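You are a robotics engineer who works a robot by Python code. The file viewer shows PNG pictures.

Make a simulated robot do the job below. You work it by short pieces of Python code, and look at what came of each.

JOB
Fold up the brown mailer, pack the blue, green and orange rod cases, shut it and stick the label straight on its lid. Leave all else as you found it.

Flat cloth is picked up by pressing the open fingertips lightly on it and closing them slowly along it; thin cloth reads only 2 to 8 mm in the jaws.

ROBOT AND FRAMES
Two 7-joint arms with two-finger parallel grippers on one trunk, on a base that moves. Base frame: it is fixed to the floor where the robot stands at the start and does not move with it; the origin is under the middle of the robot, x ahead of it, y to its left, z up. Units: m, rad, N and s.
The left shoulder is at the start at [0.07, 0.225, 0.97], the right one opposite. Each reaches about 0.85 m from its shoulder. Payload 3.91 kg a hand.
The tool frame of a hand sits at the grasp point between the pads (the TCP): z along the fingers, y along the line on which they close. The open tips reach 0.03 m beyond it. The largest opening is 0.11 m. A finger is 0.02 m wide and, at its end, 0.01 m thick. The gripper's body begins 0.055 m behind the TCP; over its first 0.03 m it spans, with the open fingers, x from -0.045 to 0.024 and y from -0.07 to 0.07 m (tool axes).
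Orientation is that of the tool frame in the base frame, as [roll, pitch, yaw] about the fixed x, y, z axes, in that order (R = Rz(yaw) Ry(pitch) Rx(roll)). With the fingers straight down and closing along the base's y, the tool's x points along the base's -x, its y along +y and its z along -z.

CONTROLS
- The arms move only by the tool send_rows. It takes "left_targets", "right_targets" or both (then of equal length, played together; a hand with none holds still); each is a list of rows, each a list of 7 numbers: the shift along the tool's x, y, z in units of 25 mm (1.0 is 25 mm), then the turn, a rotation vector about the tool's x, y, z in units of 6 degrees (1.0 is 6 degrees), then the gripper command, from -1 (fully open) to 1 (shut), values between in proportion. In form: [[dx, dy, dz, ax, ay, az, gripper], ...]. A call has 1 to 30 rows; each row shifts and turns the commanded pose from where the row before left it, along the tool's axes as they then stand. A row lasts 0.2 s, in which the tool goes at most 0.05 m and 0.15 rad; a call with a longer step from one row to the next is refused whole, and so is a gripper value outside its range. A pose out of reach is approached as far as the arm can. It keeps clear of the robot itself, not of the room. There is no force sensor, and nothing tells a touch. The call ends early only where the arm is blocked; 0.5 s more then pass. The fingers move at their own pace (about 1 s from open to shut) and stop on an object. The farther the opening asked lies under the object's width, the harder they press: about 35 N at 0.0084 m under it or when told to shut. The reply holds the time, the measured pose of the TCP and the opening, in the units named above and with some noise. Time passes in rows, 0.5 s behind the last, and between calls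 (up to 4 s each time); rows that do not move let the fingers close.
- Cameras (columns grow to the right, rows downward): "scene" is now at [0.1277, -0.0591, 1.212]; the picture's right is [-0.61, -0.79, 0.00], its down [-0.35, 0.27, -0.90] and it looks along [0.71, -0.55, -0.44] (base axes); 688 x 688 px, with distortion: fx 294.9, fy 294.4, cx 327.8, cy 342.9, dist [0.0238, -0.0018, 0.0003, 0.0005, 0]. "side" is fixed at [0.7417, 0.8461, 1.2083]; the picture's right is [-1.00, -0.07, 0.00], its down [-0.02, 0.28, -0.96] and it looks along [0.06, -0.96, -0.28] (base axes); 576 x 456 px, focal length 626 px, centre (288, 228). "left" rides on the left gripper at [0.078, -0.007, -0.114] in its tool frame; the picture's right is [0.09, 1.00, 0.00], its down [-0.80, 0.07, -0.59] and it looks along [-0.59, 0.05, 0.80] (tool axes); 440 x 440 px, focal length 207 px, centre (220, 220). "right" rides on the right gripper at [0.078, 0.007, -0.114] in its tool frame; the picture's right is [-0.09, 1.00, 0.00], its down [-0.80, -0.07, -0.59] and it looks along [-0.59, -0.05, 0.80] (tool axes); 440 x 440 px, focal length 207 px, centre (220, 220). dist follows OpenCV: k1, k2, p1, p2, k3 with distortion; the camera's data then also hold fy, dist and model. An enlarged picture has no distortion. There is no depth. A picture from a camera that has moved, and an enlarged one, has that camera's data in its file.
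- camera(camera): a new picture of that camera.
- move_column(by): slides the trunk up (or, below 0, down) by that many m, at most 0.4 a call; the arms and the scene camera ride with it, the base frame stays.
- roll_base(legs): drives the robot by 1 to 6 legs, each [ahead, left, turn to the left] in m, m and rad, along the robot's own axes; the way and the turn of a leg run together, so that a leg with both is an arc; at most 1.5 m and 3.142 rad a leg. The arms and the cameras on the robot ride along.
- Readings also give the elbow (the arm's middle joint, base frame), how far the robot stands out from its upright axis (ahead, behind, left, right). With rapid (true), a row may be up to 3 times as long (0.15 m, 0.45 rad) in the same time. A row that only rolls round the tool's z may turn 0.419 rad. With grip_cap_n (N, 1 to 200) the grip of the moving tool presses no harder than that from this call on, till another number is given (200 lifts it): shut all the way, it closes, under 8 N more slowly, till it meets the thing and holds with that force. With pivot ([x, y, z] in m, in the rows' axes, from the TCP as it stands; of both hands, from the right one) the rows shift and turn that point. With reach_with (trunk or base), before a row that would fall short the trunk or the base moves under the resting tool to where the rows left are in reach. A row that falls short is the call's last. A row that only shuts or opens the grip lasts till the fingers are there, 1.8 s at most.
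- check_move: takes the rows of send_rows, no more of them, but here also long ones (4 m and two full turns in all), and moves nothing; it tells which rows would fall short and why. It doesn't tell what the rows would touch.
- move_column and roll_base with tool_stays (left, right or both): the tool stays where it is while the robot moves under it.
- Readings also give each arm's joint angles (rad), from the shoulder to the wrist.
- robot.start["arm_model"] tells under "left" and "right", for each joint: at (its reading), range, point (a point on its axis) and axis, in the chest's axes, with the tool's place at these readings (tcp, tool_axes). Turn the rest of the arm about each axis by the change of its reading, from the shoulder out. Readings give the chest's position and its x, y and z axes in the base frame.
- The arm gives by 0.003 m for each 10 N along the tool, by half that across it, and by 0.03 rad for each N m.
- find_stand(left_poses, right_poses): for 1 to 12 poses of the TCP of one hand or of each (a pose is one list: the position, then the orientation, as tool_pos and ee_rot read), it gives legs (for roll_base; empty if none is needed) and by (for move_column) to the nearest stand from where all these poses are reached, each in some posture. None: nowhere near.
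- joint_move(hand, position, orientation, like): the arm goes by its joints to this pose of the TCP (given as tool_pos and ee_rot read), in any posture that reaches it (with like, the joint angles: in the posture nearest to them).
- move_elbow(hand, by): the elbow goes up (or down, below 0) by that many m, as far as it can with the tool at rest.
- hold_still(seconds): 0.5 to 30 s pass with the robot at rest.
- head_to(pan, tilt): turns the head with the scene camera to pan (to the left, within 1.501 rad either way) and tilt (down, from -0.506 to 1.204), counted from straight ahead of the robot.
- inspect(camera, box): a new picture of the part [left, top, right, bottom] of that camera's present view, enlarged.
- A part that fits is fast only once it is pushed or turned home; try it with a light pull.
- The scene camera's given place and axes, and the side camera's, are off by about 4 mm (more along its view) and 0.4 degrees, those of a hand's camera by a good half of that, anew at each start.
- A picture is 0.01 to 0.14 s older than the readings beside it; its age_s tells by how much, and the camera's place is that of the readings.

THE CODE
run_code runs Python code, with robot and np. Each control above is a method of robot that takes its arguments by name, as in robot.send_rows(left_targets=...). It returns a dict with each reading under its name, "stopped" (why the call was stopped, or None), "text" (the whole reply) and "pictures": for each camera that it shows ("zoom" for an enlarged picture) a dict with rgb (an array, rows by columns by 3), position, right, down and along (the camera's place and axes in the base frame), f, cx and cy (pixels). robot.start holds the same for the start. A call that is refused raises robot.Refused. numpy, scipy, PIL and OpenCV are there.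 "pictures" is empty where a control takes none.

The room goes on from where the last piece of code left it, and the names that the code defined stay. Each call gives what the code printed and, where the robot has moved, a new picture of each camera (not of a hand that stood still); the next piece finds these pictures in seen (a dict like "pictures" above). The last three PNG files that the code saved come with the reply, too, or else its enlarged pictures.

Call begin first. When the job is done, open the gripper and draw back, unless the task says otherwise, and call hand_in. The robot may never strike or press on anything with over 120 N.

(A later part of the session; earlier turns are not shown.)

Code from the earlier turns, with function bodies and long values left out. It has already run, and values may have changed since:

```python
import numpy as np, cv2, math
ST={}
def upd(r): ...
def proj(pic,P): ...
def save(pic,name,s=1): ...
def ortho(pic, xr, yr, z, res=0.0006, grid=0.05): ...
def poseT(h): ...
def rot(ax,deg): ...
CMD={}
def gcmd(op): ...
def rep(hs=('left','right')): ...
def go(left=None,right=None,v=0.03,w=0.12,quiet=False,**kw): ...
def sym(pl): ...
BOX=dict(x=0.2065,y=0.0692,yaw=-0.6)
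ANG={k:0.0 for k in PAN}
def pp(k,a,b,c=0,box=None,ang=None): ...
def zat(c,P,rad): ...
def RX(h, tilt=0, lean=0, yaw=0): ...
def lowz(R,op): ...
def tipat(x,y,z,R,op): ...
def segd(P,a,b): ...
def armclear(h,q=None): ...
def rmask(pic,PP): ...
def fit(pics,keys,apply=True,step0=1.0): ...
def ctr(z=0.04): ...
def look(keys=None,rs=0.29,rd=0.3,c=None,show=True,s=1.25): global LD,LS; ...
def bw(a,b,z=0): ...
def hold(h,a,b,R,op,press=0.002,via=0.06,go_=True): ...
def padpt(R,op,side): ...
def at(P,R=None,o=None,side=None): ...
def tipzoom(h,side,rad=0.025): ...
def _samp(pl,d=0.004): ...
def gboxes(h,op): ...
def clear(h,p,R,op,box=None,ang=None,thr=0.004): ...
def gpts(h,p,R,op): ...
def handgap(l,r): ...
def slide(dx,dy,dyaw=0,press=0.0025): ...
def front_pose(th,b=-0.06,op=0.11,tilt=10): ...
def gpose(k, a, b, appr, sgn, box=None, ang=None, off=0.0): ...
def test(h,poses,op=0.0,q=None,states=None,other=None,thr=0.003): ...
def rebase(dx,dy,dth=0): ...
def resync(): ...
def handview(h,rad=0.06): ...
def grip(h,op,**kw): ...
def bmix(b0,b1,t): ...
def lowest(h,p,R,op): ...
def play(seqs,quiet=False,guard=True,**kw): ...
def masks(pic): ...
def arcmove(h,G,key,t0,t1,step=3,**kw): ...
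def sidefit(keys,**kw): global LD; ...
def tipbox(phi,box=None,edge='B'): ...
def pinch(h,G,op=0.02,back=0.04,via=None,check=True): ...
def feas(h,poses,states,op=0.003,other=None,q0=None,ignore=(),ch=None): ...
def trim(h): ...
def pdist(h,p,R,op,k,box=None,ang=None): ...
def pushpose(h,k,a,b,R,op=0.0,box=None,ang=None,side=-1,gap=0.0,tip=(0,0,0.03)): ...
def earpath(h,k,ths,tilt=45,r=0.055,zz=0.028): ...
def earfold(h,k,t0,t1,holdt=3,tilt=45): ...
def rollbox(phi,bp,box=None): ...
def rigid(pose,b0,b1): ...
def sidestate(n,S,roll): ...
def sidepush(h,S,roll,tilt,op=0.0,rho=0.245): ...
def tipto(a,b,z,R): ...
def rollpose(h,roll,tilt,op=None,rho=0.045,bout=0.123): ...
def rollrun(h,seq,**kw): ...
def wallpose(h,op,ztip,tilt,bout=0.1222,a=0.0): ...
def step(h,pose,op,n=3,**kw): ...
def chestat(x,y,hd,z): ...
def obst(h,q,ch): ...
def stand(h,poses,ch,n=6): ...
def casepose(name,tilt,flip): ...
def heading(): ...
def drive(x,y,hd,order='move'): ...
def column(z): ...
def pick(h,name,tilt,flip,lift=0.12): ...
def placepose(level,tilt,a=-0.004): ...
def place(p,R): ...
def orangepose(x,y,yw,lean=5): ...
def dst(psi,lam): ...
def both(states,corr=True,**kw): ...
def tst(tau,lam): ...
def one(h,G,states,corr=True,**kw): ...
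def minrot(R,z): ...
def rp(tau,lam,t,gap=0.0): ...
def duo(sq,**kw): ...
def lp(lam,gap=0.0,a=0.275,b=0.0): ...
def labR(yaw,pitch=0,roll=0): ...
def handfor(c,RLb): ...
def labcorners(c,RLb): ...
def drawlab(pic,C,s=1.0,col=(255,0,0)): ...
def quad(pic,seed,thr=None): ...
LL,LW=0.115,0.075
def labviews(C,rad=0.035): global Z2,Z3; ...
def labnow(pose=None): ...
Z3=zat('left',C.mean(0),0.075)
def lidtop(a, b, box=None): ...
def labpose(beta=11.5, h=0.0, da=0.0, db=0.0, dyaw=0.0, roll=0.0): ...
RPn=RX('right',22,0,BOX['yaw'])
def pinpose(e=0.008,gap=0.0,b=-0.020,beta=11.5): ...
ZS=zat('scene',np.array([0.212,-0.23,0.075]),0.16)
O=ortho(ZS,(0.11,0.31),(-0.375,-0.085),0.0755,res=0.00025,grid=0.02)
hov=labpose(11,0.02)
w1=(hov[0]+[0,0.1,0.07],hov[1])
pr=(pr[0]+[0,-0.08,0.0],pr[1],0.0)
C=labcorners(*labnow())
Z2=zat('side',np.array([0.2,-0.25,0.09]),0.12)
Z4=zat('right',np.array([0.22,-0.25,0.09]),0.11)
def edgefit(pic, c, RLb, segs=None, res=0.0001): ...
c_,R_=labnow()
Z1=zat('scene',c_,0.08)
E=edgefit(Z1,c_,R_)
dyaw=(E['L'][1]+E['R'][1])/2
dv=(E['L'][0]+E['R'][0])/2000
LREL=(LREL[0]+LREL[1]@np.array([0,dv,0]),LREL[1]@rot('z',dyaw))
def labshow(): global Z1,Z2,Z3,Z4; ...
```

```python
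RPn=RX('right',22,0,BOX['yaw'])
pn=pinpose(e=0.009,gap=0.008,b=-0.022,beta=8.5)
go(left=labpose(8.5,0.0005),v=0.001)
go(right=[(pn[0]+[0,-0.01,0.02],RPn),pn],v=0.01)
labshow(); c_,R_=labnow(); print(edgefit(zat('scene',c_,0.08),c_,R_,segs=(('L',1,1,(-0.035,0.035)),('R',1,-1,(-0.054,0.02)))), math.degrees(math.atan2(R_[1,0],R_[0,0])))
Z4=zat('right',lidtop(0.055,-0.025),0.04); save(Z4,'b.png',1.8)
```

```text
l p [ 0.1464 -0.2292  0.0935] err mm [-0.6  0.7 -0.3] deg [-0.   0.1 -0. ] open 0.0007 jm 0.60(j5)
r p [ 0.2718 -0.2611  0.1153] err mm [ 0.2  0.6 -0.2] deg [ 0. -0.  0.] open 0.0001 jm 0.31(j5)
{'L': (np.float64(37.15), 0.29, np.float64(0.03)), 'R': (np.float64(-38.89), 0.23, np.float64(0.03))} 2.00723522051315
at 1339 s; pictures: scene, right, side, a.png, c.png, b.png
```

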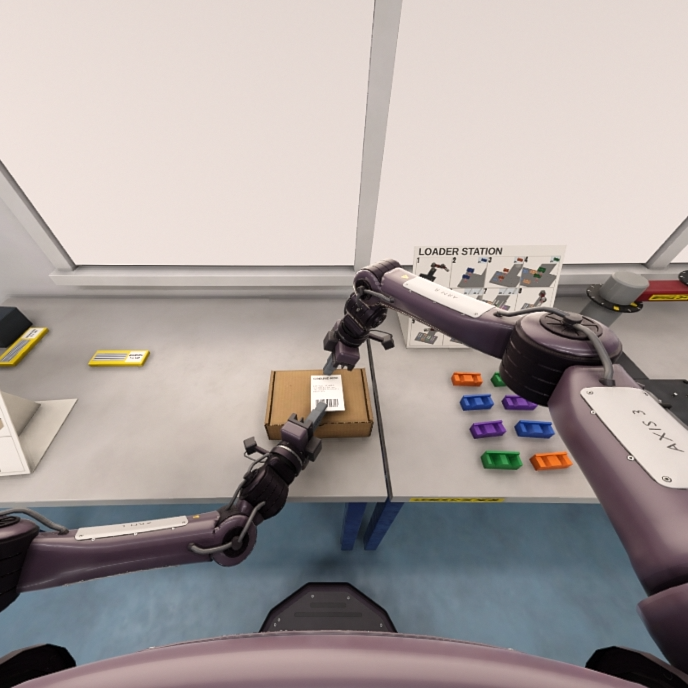

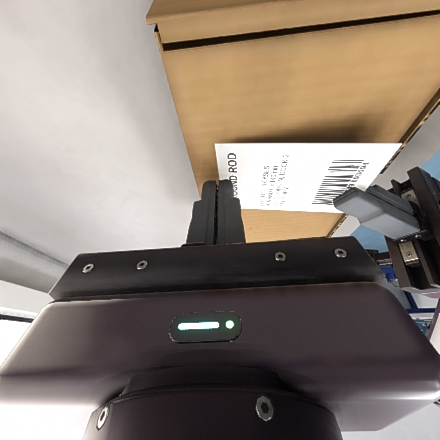

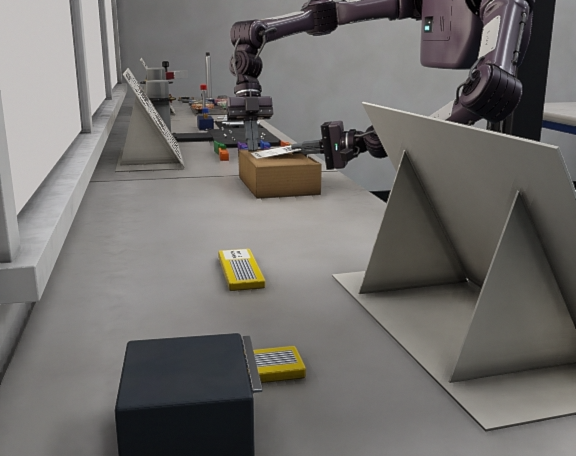

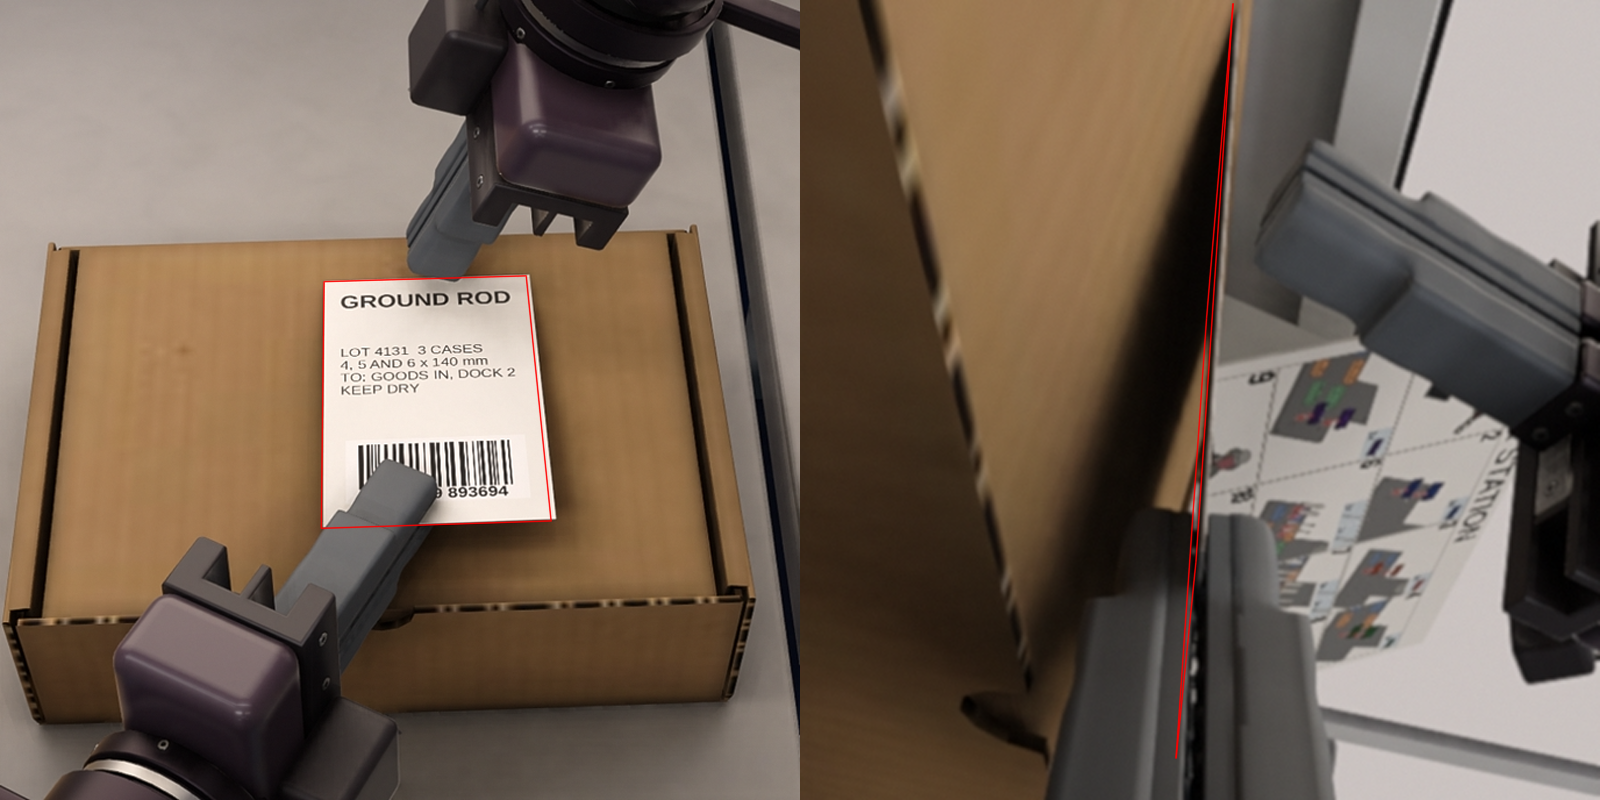

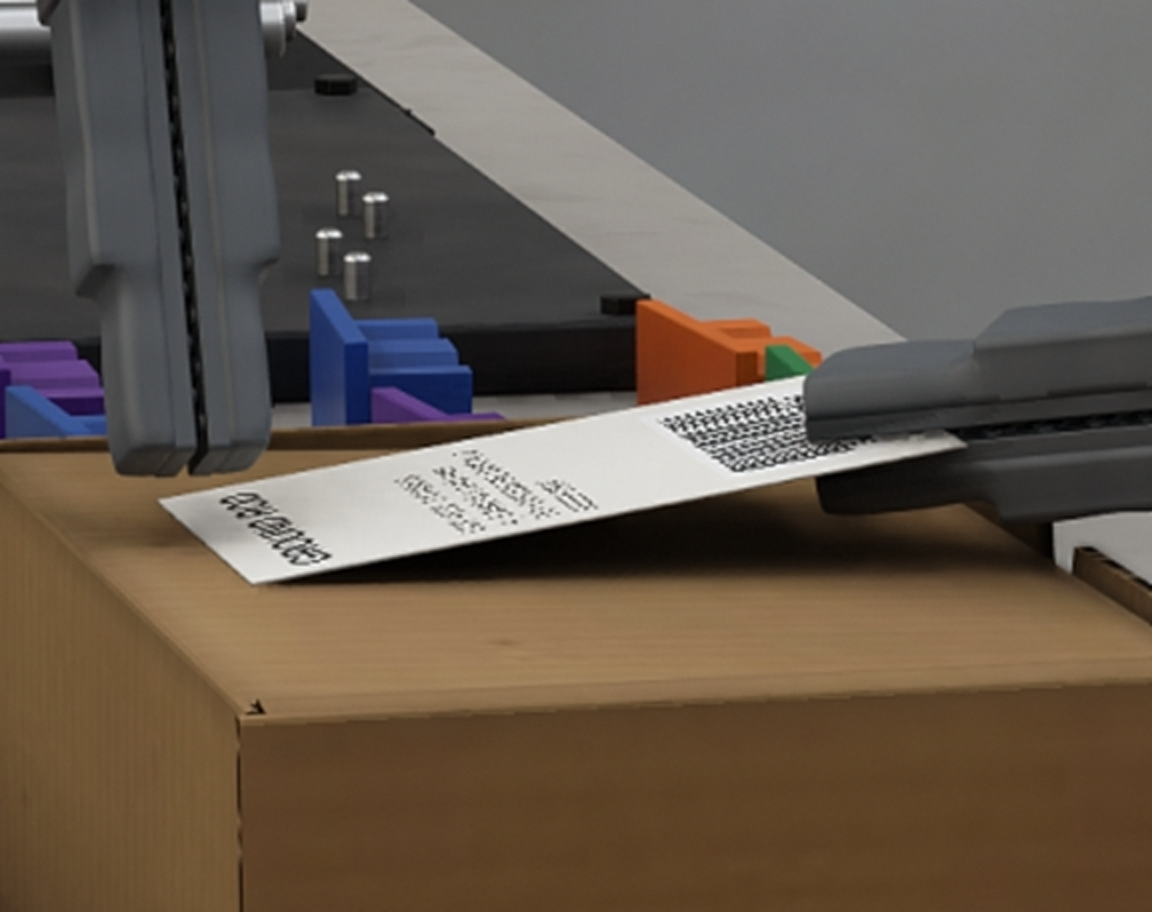

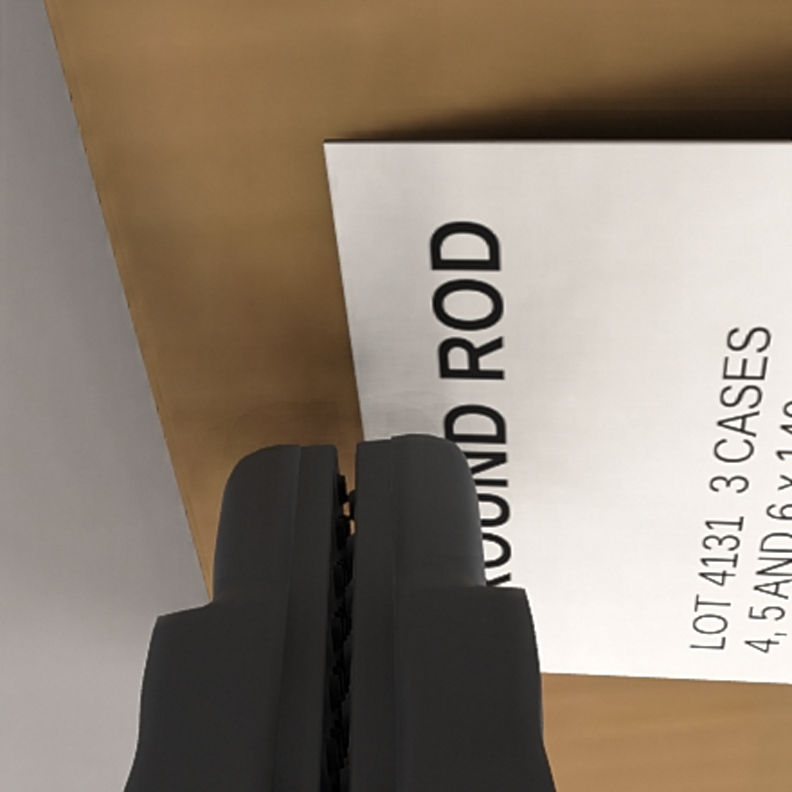

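```python
pn=pinpose(e=0.010,gap=-0.001,b=-0.022,beta=8.5)
go(right=pinpose(e=0.010,gap=0.002,b=-0.022,beta=8.5),v=0.002)
go(right=pn,v=0.001)
rep()
Z3=zat('left',lidtop(0.052,-0.022),0.025); Z2=zat('side',lidtop(0.045,-0.022),0.04)
save(np.hstack([cv2.resize(Z3['rgb'],(684,684)),cv2.resize(Z2['rgb'],(864,684))]),'a.png')
```

```text
r p [ 0.2697 -0.2602  0.11  ] err mm [-0.8  1.6  0.4] deg [ 0.  -0.   0.1] open 0.0001 jm 0.32(j5)
r p [ 0.2706 -0.2615  0.1071] err mm [0.1 0.3 0.5] deg [ 0.1 -0.2 -0.1] open 0.0002 jm 0.32(j5)
l p [ 0.1462 -0.2286  0.0938] err mm [-0.8  1.3  0. ] deg [-0.   0.1  0.1] open 0.0006 jm 0.60(j5)
r p [ 0.2706 -0.2615  0.1071] err mm [0.1 0.3 0.5] deg [ 0.1 -0.2 -0.1] open 0.0002 jm 0.32(j5)
at 1340 s; pictures: scene, right, side, a.png
```

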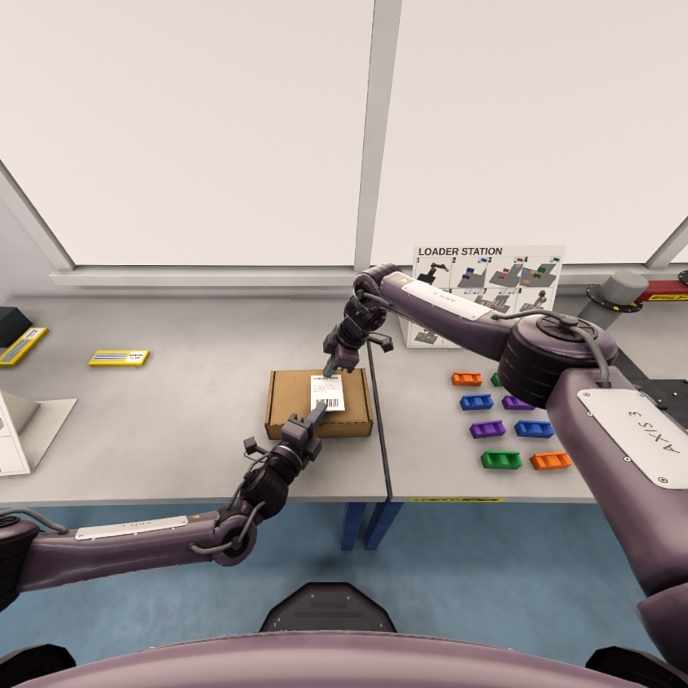

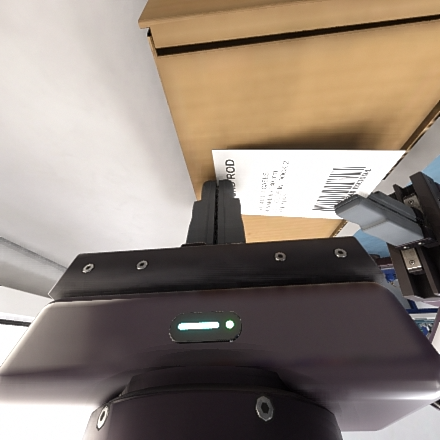

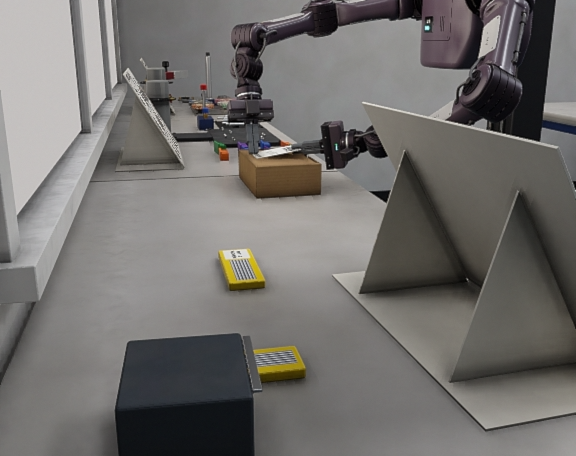

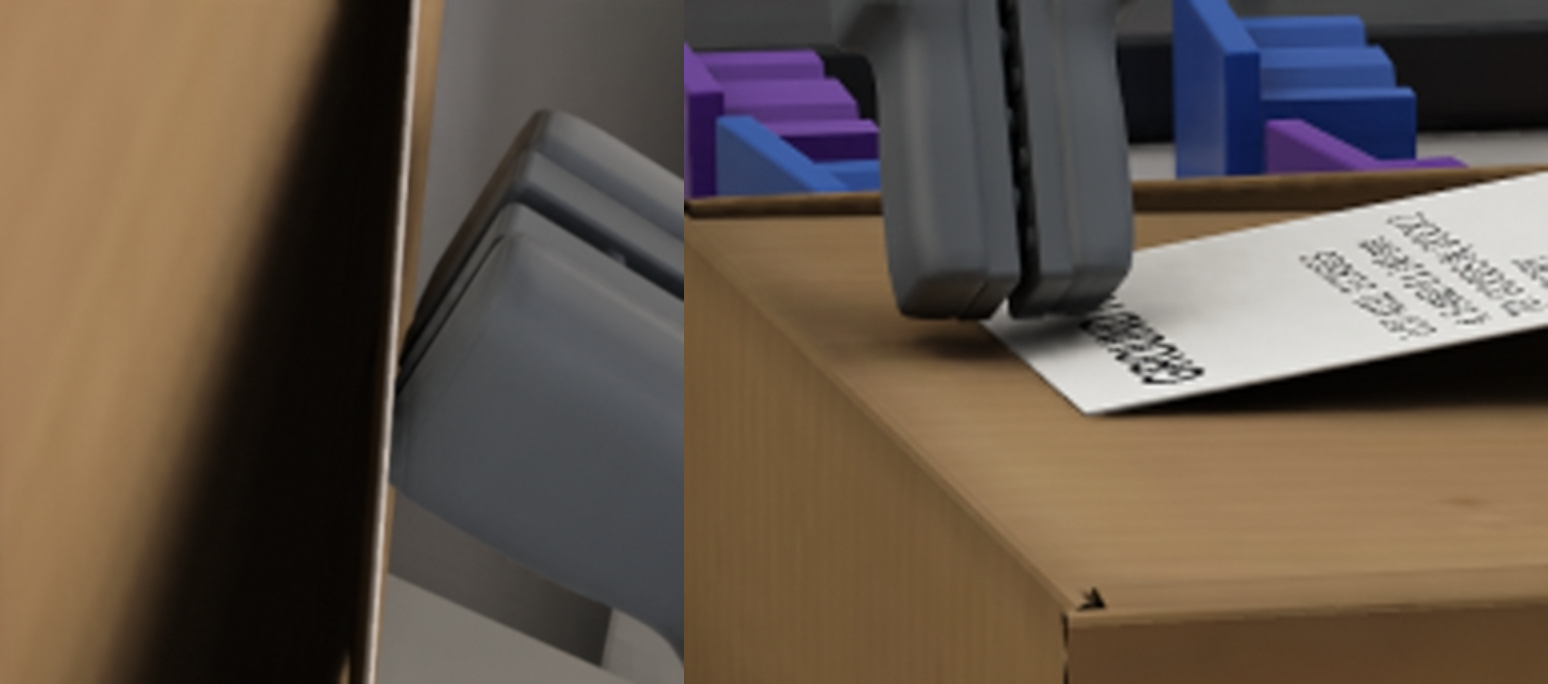

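```python
go(right=(CMD['right'][0]+[0,0,-0.0015],),v=0.0008)
c0_,R0_=labnow(); Cref=labcorners(c0_,R0_)
Za=zat('scene',c0_,0.08); Ea=edgefit(Za,c0_,R0_,segs=(('L',1,1,(-0.035,0.035)),('R',1,-1,(-0.054,0.02)))); print(Ea)
play({'left':[(CMD['left'][0]+[0,0,0.001],CMD['left'][1],gcmd(0.005))]*6})
go(left=(CMD['left'][0]-0.006*R0_[:,0],),v=0.0015)
Zb=zat('scene',c0_,0.08); print(edgefit(Zb,c0_,R0_,segs=(('L',1,1,(-0.035,0.035)),('R',1,-1,(-0.054,0.02)))))
save(np.hstack([drawlab(Za,Cref,1.1),drawlab(Zb,Cref,1.1)]),'a.png'); rep()
save(zat('side',np.array([0.21,-0.25,0.085]),0.09),'c.png',2)
```

```text
r p [ 0.2708 -0.2615  0.1069] err mm [0.3 0.3 1.8] deg [ 0.1 -0.1 -0. ] open 0.0007 jm 0.32(j5)
{'L': (np.float64(36.97), 0.31, np.float64(0.03)), 'R': (np.float64(-39.06), 0.27, np.float64(0.03))}
l p [ 0.1472 -0.23    0.0953] err mm [ 0.3 -0.   0.5] deg [-0.   0.1  0.1] open 0.0055 jm 0.60(j5)
l p [ 0.141  -0.2302  0.0965] err mm [-0.  -0.1  0.8] deg [-0.   0.1  0.1] open 0.0055 jm 0.59(j5)
{'L': (np.float64(36.96), 0.39, np.float64(0.03)), 'R': (np.float64(-38.89), 0.28, np.float64(0.03))}
l p [ 0.141  -0.2302  0.0965] err mm [-0.  -0.1  0.8] deg [-0.   0.1  0.1] open 0.0055 jm 0.59(j5)
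r p [ 0.2707 -0.2608  0.1082] err mm [0.2 1.  3.1] deg [ 0.1 -0.2 -0.1] open 0.0005 jm 0.32(j5)
at 1344 s; pictures: scene, left, side, a.png, c.png
```

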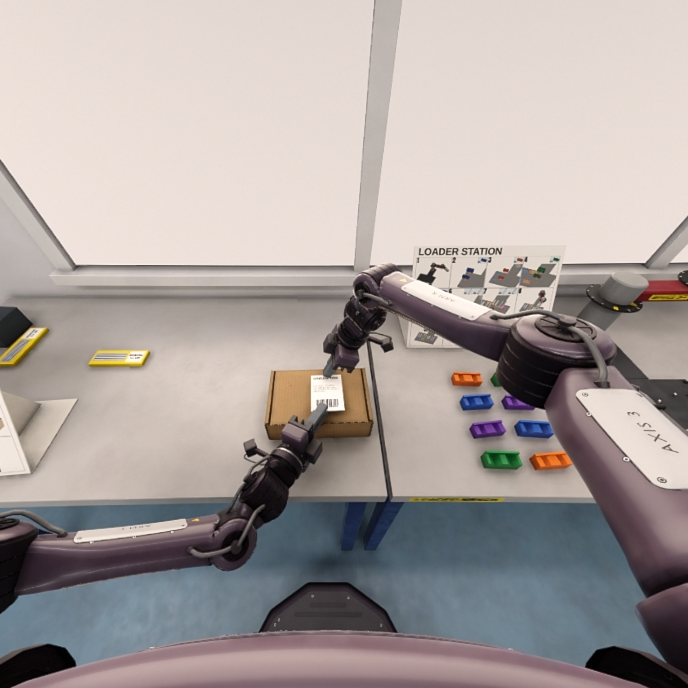

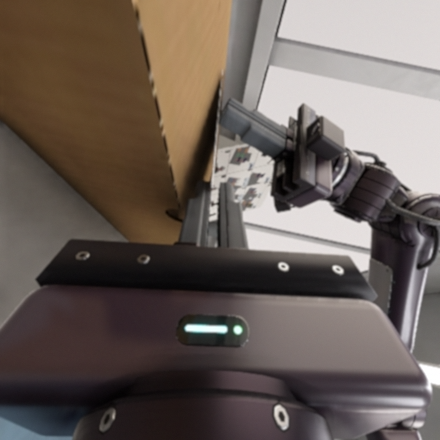

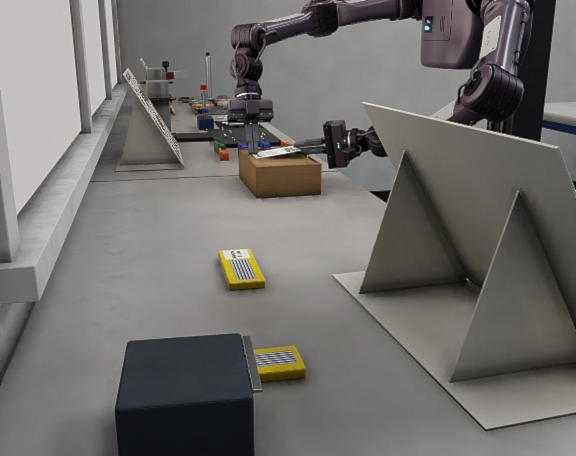

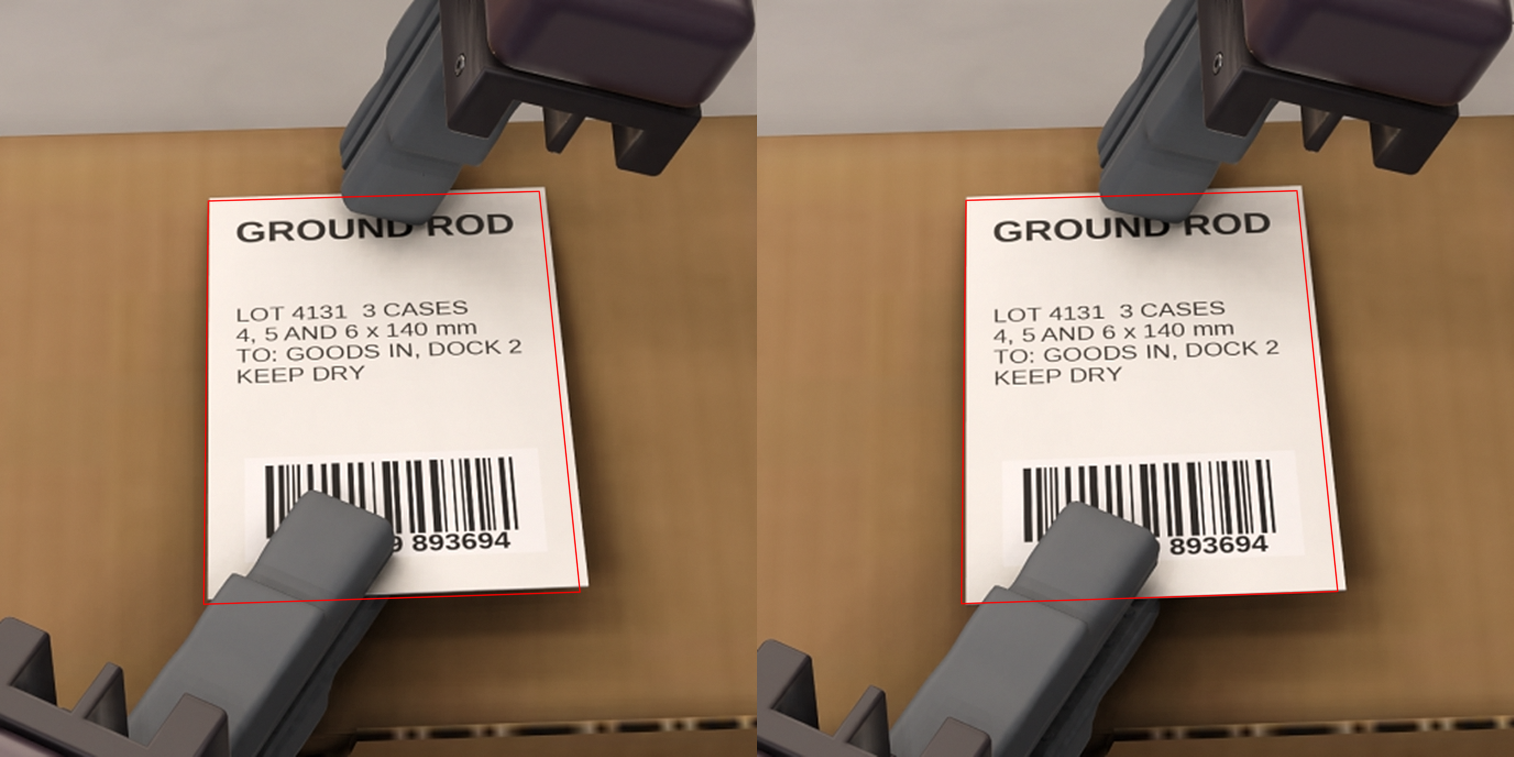

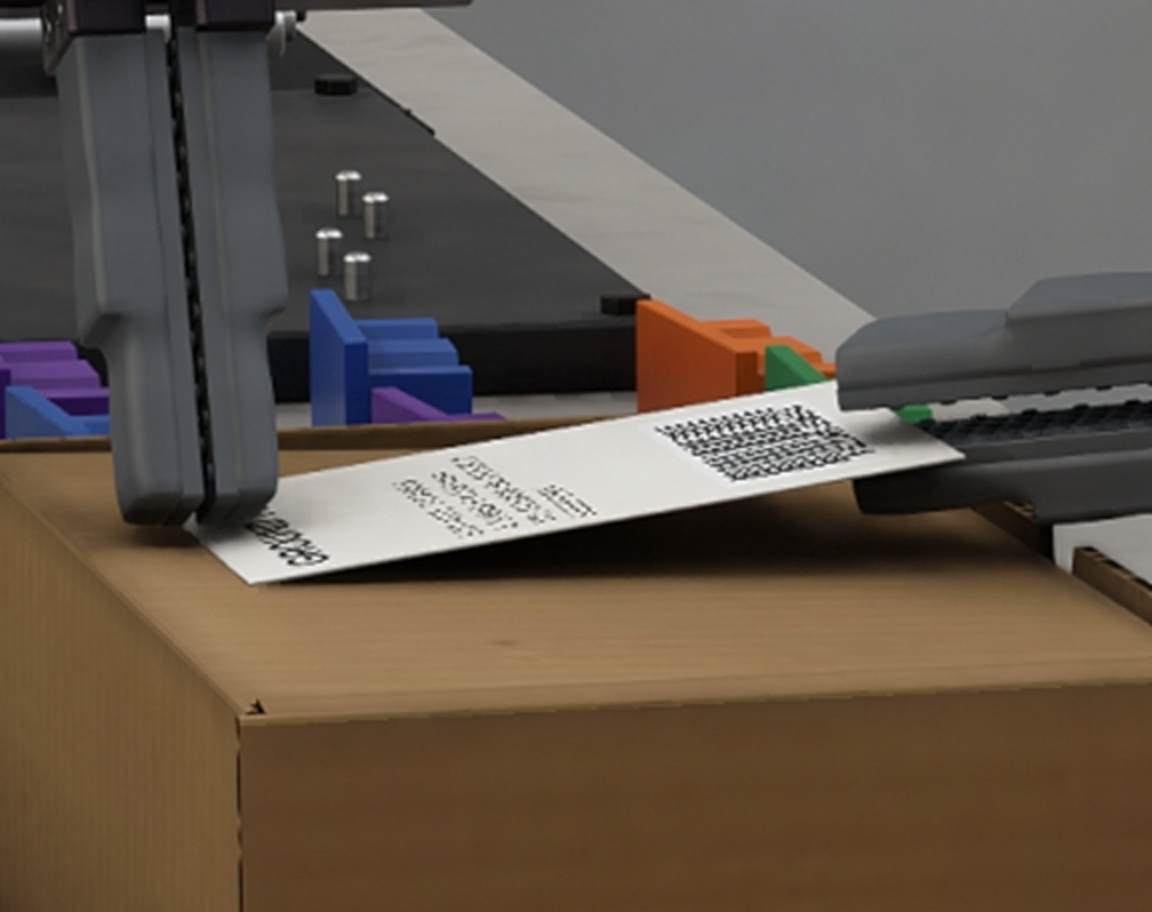

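```python
go(left=(CMD['left'][0]-0.022*R0_[:,0],),v=0.0012)
go(left=(CMD['left'][0]+[-0.02,0.08,0.05],),v=0.015)
def labcheck(name='a.png'):
    global ZS
    ZS=zat('scene',np.array([0.212,-0.23,0.075]),0.15)
    O=ortho(ZS,(0.115,0.305),(-0.37,-0.09),0.0735,res=0.00022,grid=0.02); save(O,name)
    c_=lidtop(0,-0.02)+[0,0,0.0005]; R_=labR(BOX['yaw'],-(ANG['lid']-90))
    print(edgefit(zat('scene',c_,0.08),c_,R_,segs=(('L',1,1,(-0.05,0.035)),('R',1,-1,(-0.05,0.02)),('F',0,-1,(-0.034,0.034)))))
labcheck()
save(zat('side',np.array([0.21,-0.25,0.085]),0.09),'c.png',2); rep()
```

```text
l p [ 0.119  -0.2313  0.0993] err mm [-0.3 -0.4  0.3] deg [-0.   0.1  0.1] open 0.0055 jm 0.54(j5)
l p [ 0.0991 -0.1479  0.1492] err mm [-0.2  3.   0.2] deg [-0.1  0.2 -0. ] open 0.0055 jm 0.38(j4)
{'L': (np.float64(38.24), 0.51, np.float64(0.03)), 'R': (np.float64(-37.8), 0.49, np.float64(0.03)), 'F': (np.float64(-56.43), 0.48, np.float64(0.03))}
l p [ 0.0991 -0.1479  0.1492] err mm [-0.2  3.   0.2] deg [-0.1  0.2 -0. ] open 0.0055 jm 0.38(j4)
r p [ 0.2707 -0.2605  0.1065] err mm [0.1 1.3 1.4] deg [-0.1 -0.2 -0.1] open 0.0004 jm 0.33(j5)
at 1350 s; pictures: scene, left, side, a.png, c.png
```

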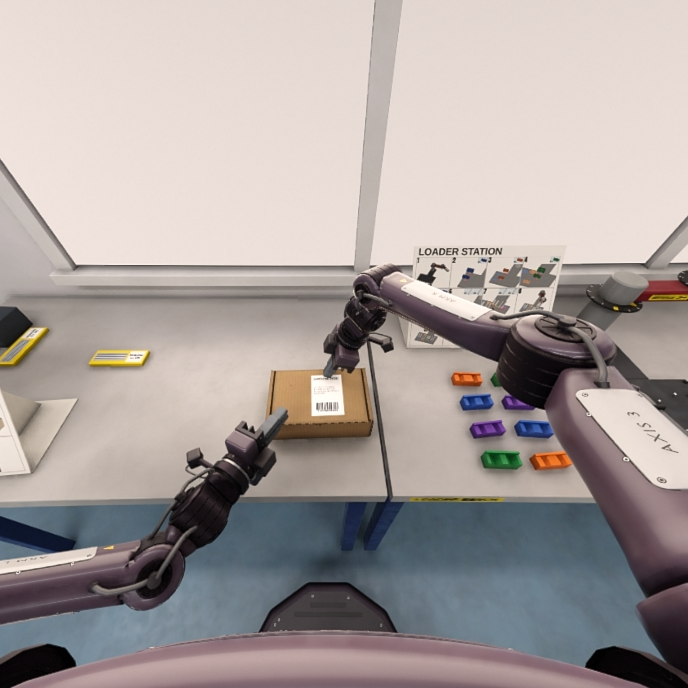

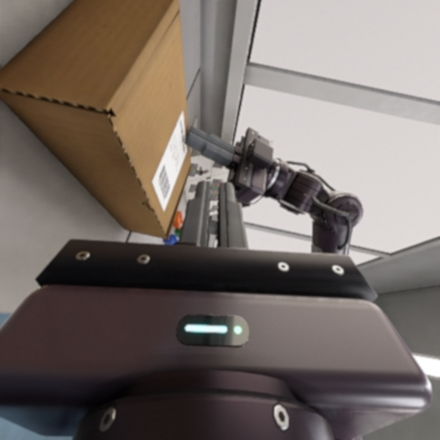

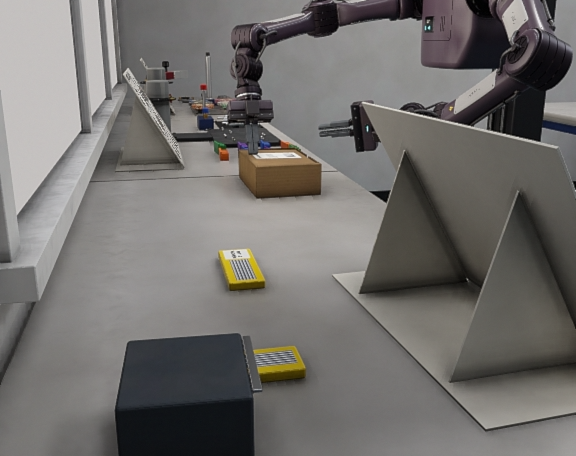

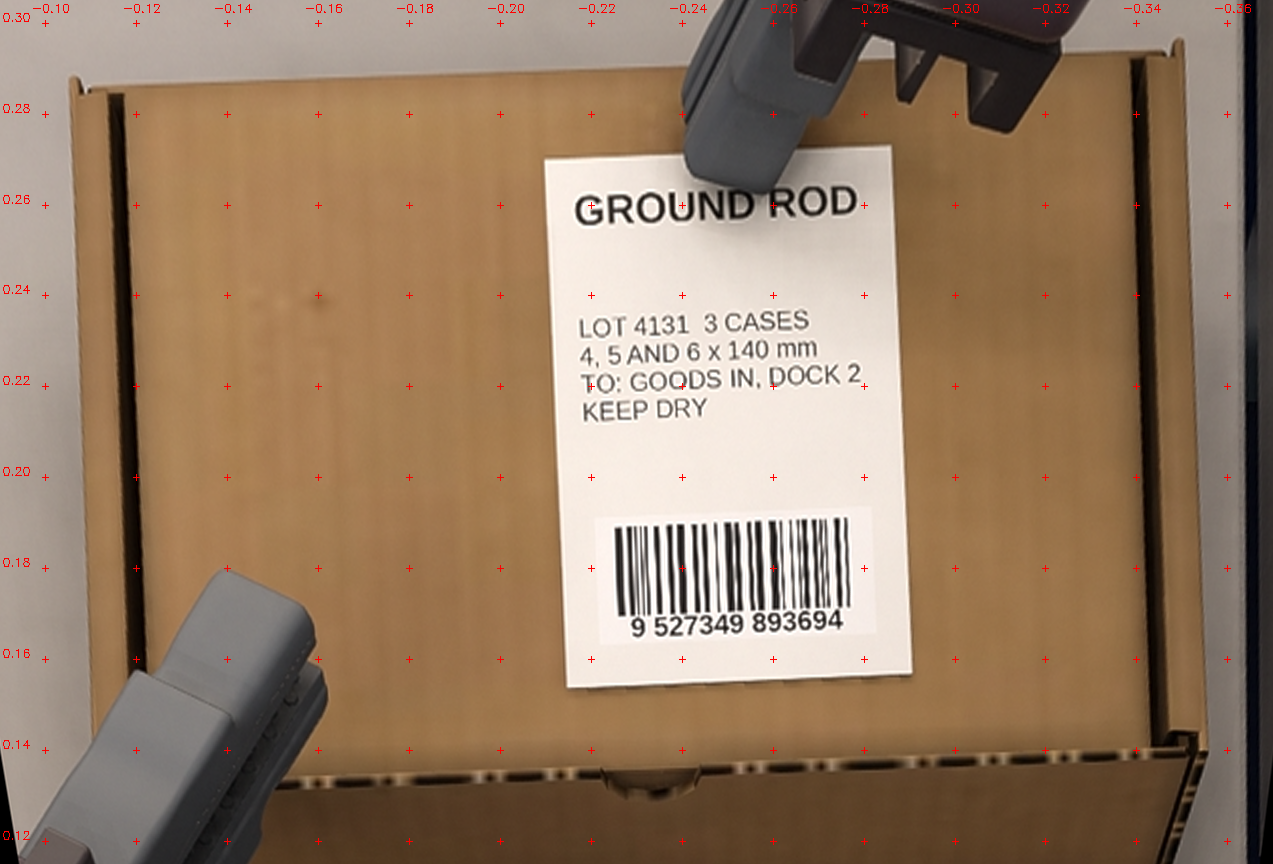

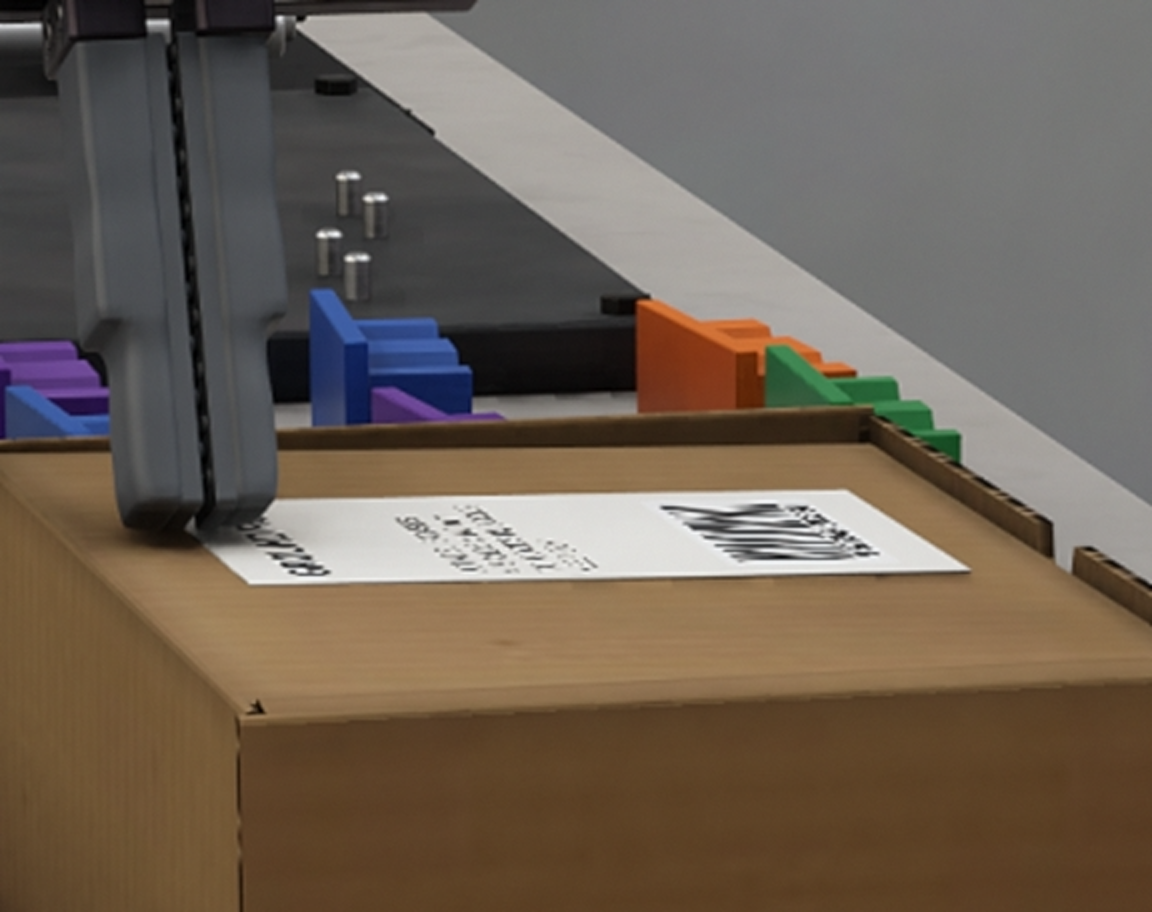

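```python
def presspose(a,b,dz):
    P=bw(a,b); p=tipat(P[0],P[1],0.075,RPn,0.0); p[2]=0.1065-(0.05-a)*math.tan(math.radians(1.8))+dz; return p,RPn
def press(a,b,depth=0.003,t=1.5):
    go(right=[(np.r_[CMD['right'][0][:2],0.114],),presspose(a,b,0.008),presspose(a,b,0.002)],v=0.01,quiet=True)
    e0=poseT('right')[0][2]-CMD['right'][0][2]
    go(right=presspose(a,b,-depth-e0),v=0.0015,quiet=True)
    upd(robot.hold_still(seconds=t))
    z=poseT('right')[0][2]; print('a %.3f b %.3f  z-expected %.1f mm  preload %.1f mm'%(a,b,(z-presspose(a,b,0)[0][2])*1000,(z-CMD['right'][0][2]-e0)*1000))
press(0.0,-0.022)
save(zat('side',np.array([0.21,-0.25,0.085]),0.09),'c.png',2)
save(zat('left',lidtop(-0.03,-0.02),0.06),'a.png',2)
```

```text
a 0.000 b -0.022  z-expected 1.2 mm  preload 4.2 mm
at 1355 s; pictures: scene, right, side, c.png, a.png
```

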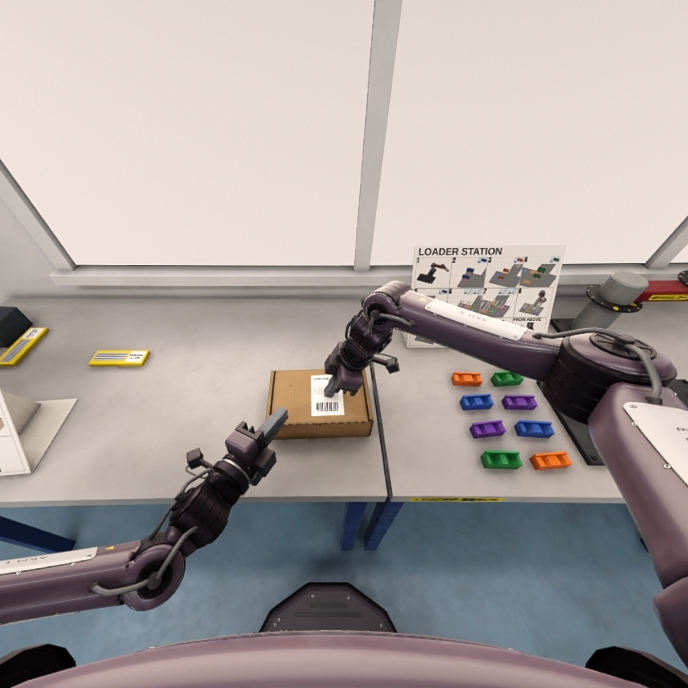

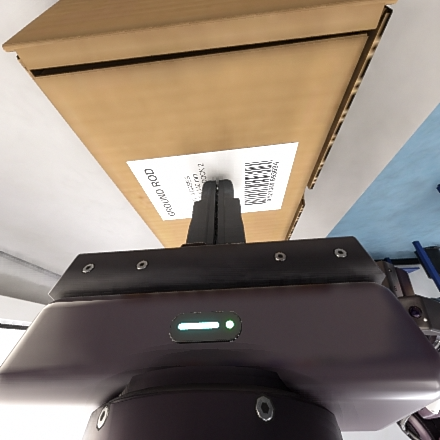

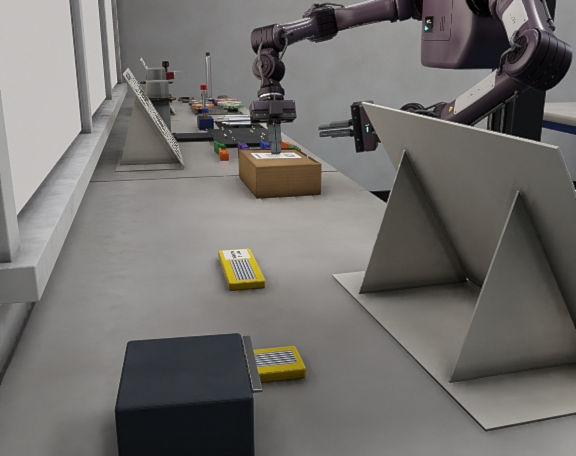

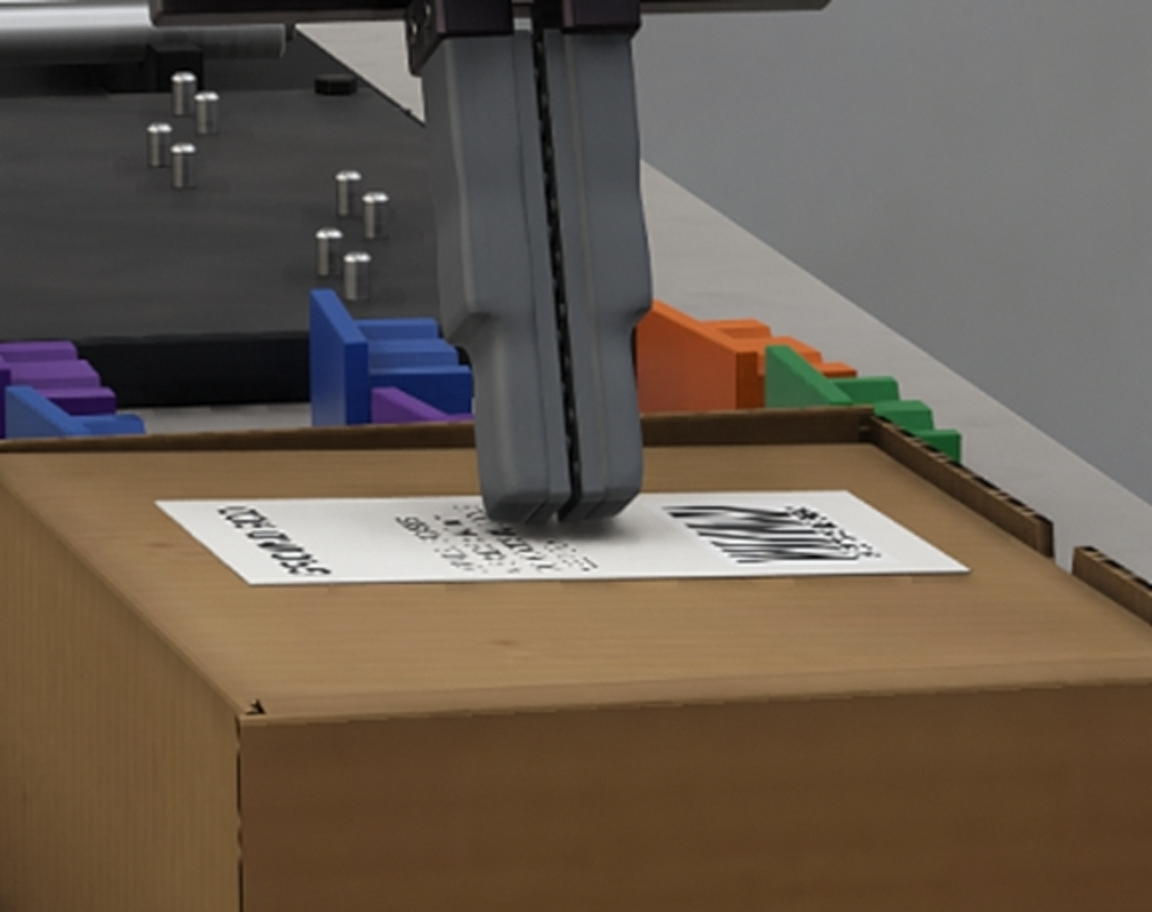

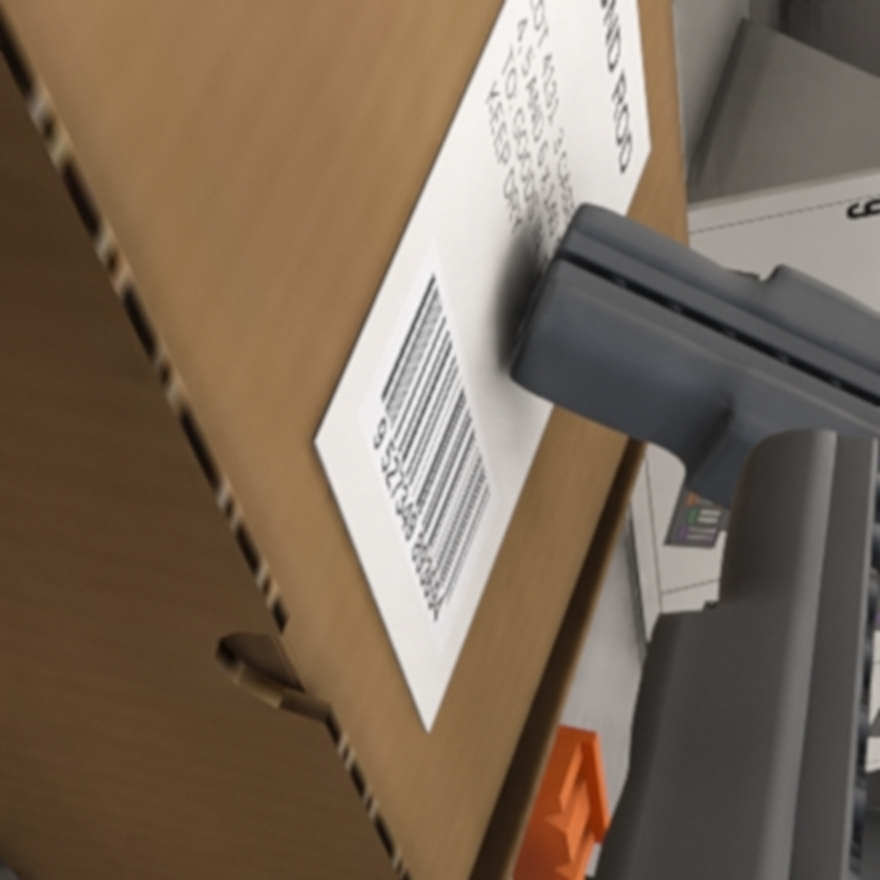

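```python
for a,b in ((0.042,-0.002),(0.042,-0.044),(0.0,-0.044),(-0.042,-0.044),(-0.042,-0.022),(-0.042,-0.002),(0.0,-0.002)):
    press(a,b,depth=0.002,t=1.0)
go(right=[(CMD['right'][0]+[0,0,0.02],),(np.array([0.22,-0.37,0.16]),)],v=0.015)
labcheck()
```

```text
a 0.042 b -0.002  z-expected 0.3 mm  preload 2.3 mm
a 0.042 b -0.044  z-expected -0.3 mm  preload 1.7 mm
a 0.000 b -0.044  z-expected -0.0 mm  preload 2.0 mm
a -0.042 b -0.044  z-expected 0.2 mm  preload 2.2 mm
a -0.042 b -0.022  z-expected 0.1 mm  preload 2.1 mm
a -0.042 b -0.002  z-expected 1.4 mm  preload 3.4 mm
a 0.000 b -0.002  z-expected -0.2 mm  preload 1.8 mm
r p [ 0.2218 -0.3694  0.1597] err mm [ 1.8  0.6 -0.3] deg [ 0.1 -0.1 -0.1] open 0.0003 jm 0.19(j5)
{'L': (np.float64(38.41), 0.48, np.float64(0.03)), 'R': (np.float64(-37.56), 0.46, np.float64(0.03)), 'F': (np.float64(-56.34), 0.47, np.float64(0.03))}
at 1382 s; pictures: scene, right, side, a.png
```

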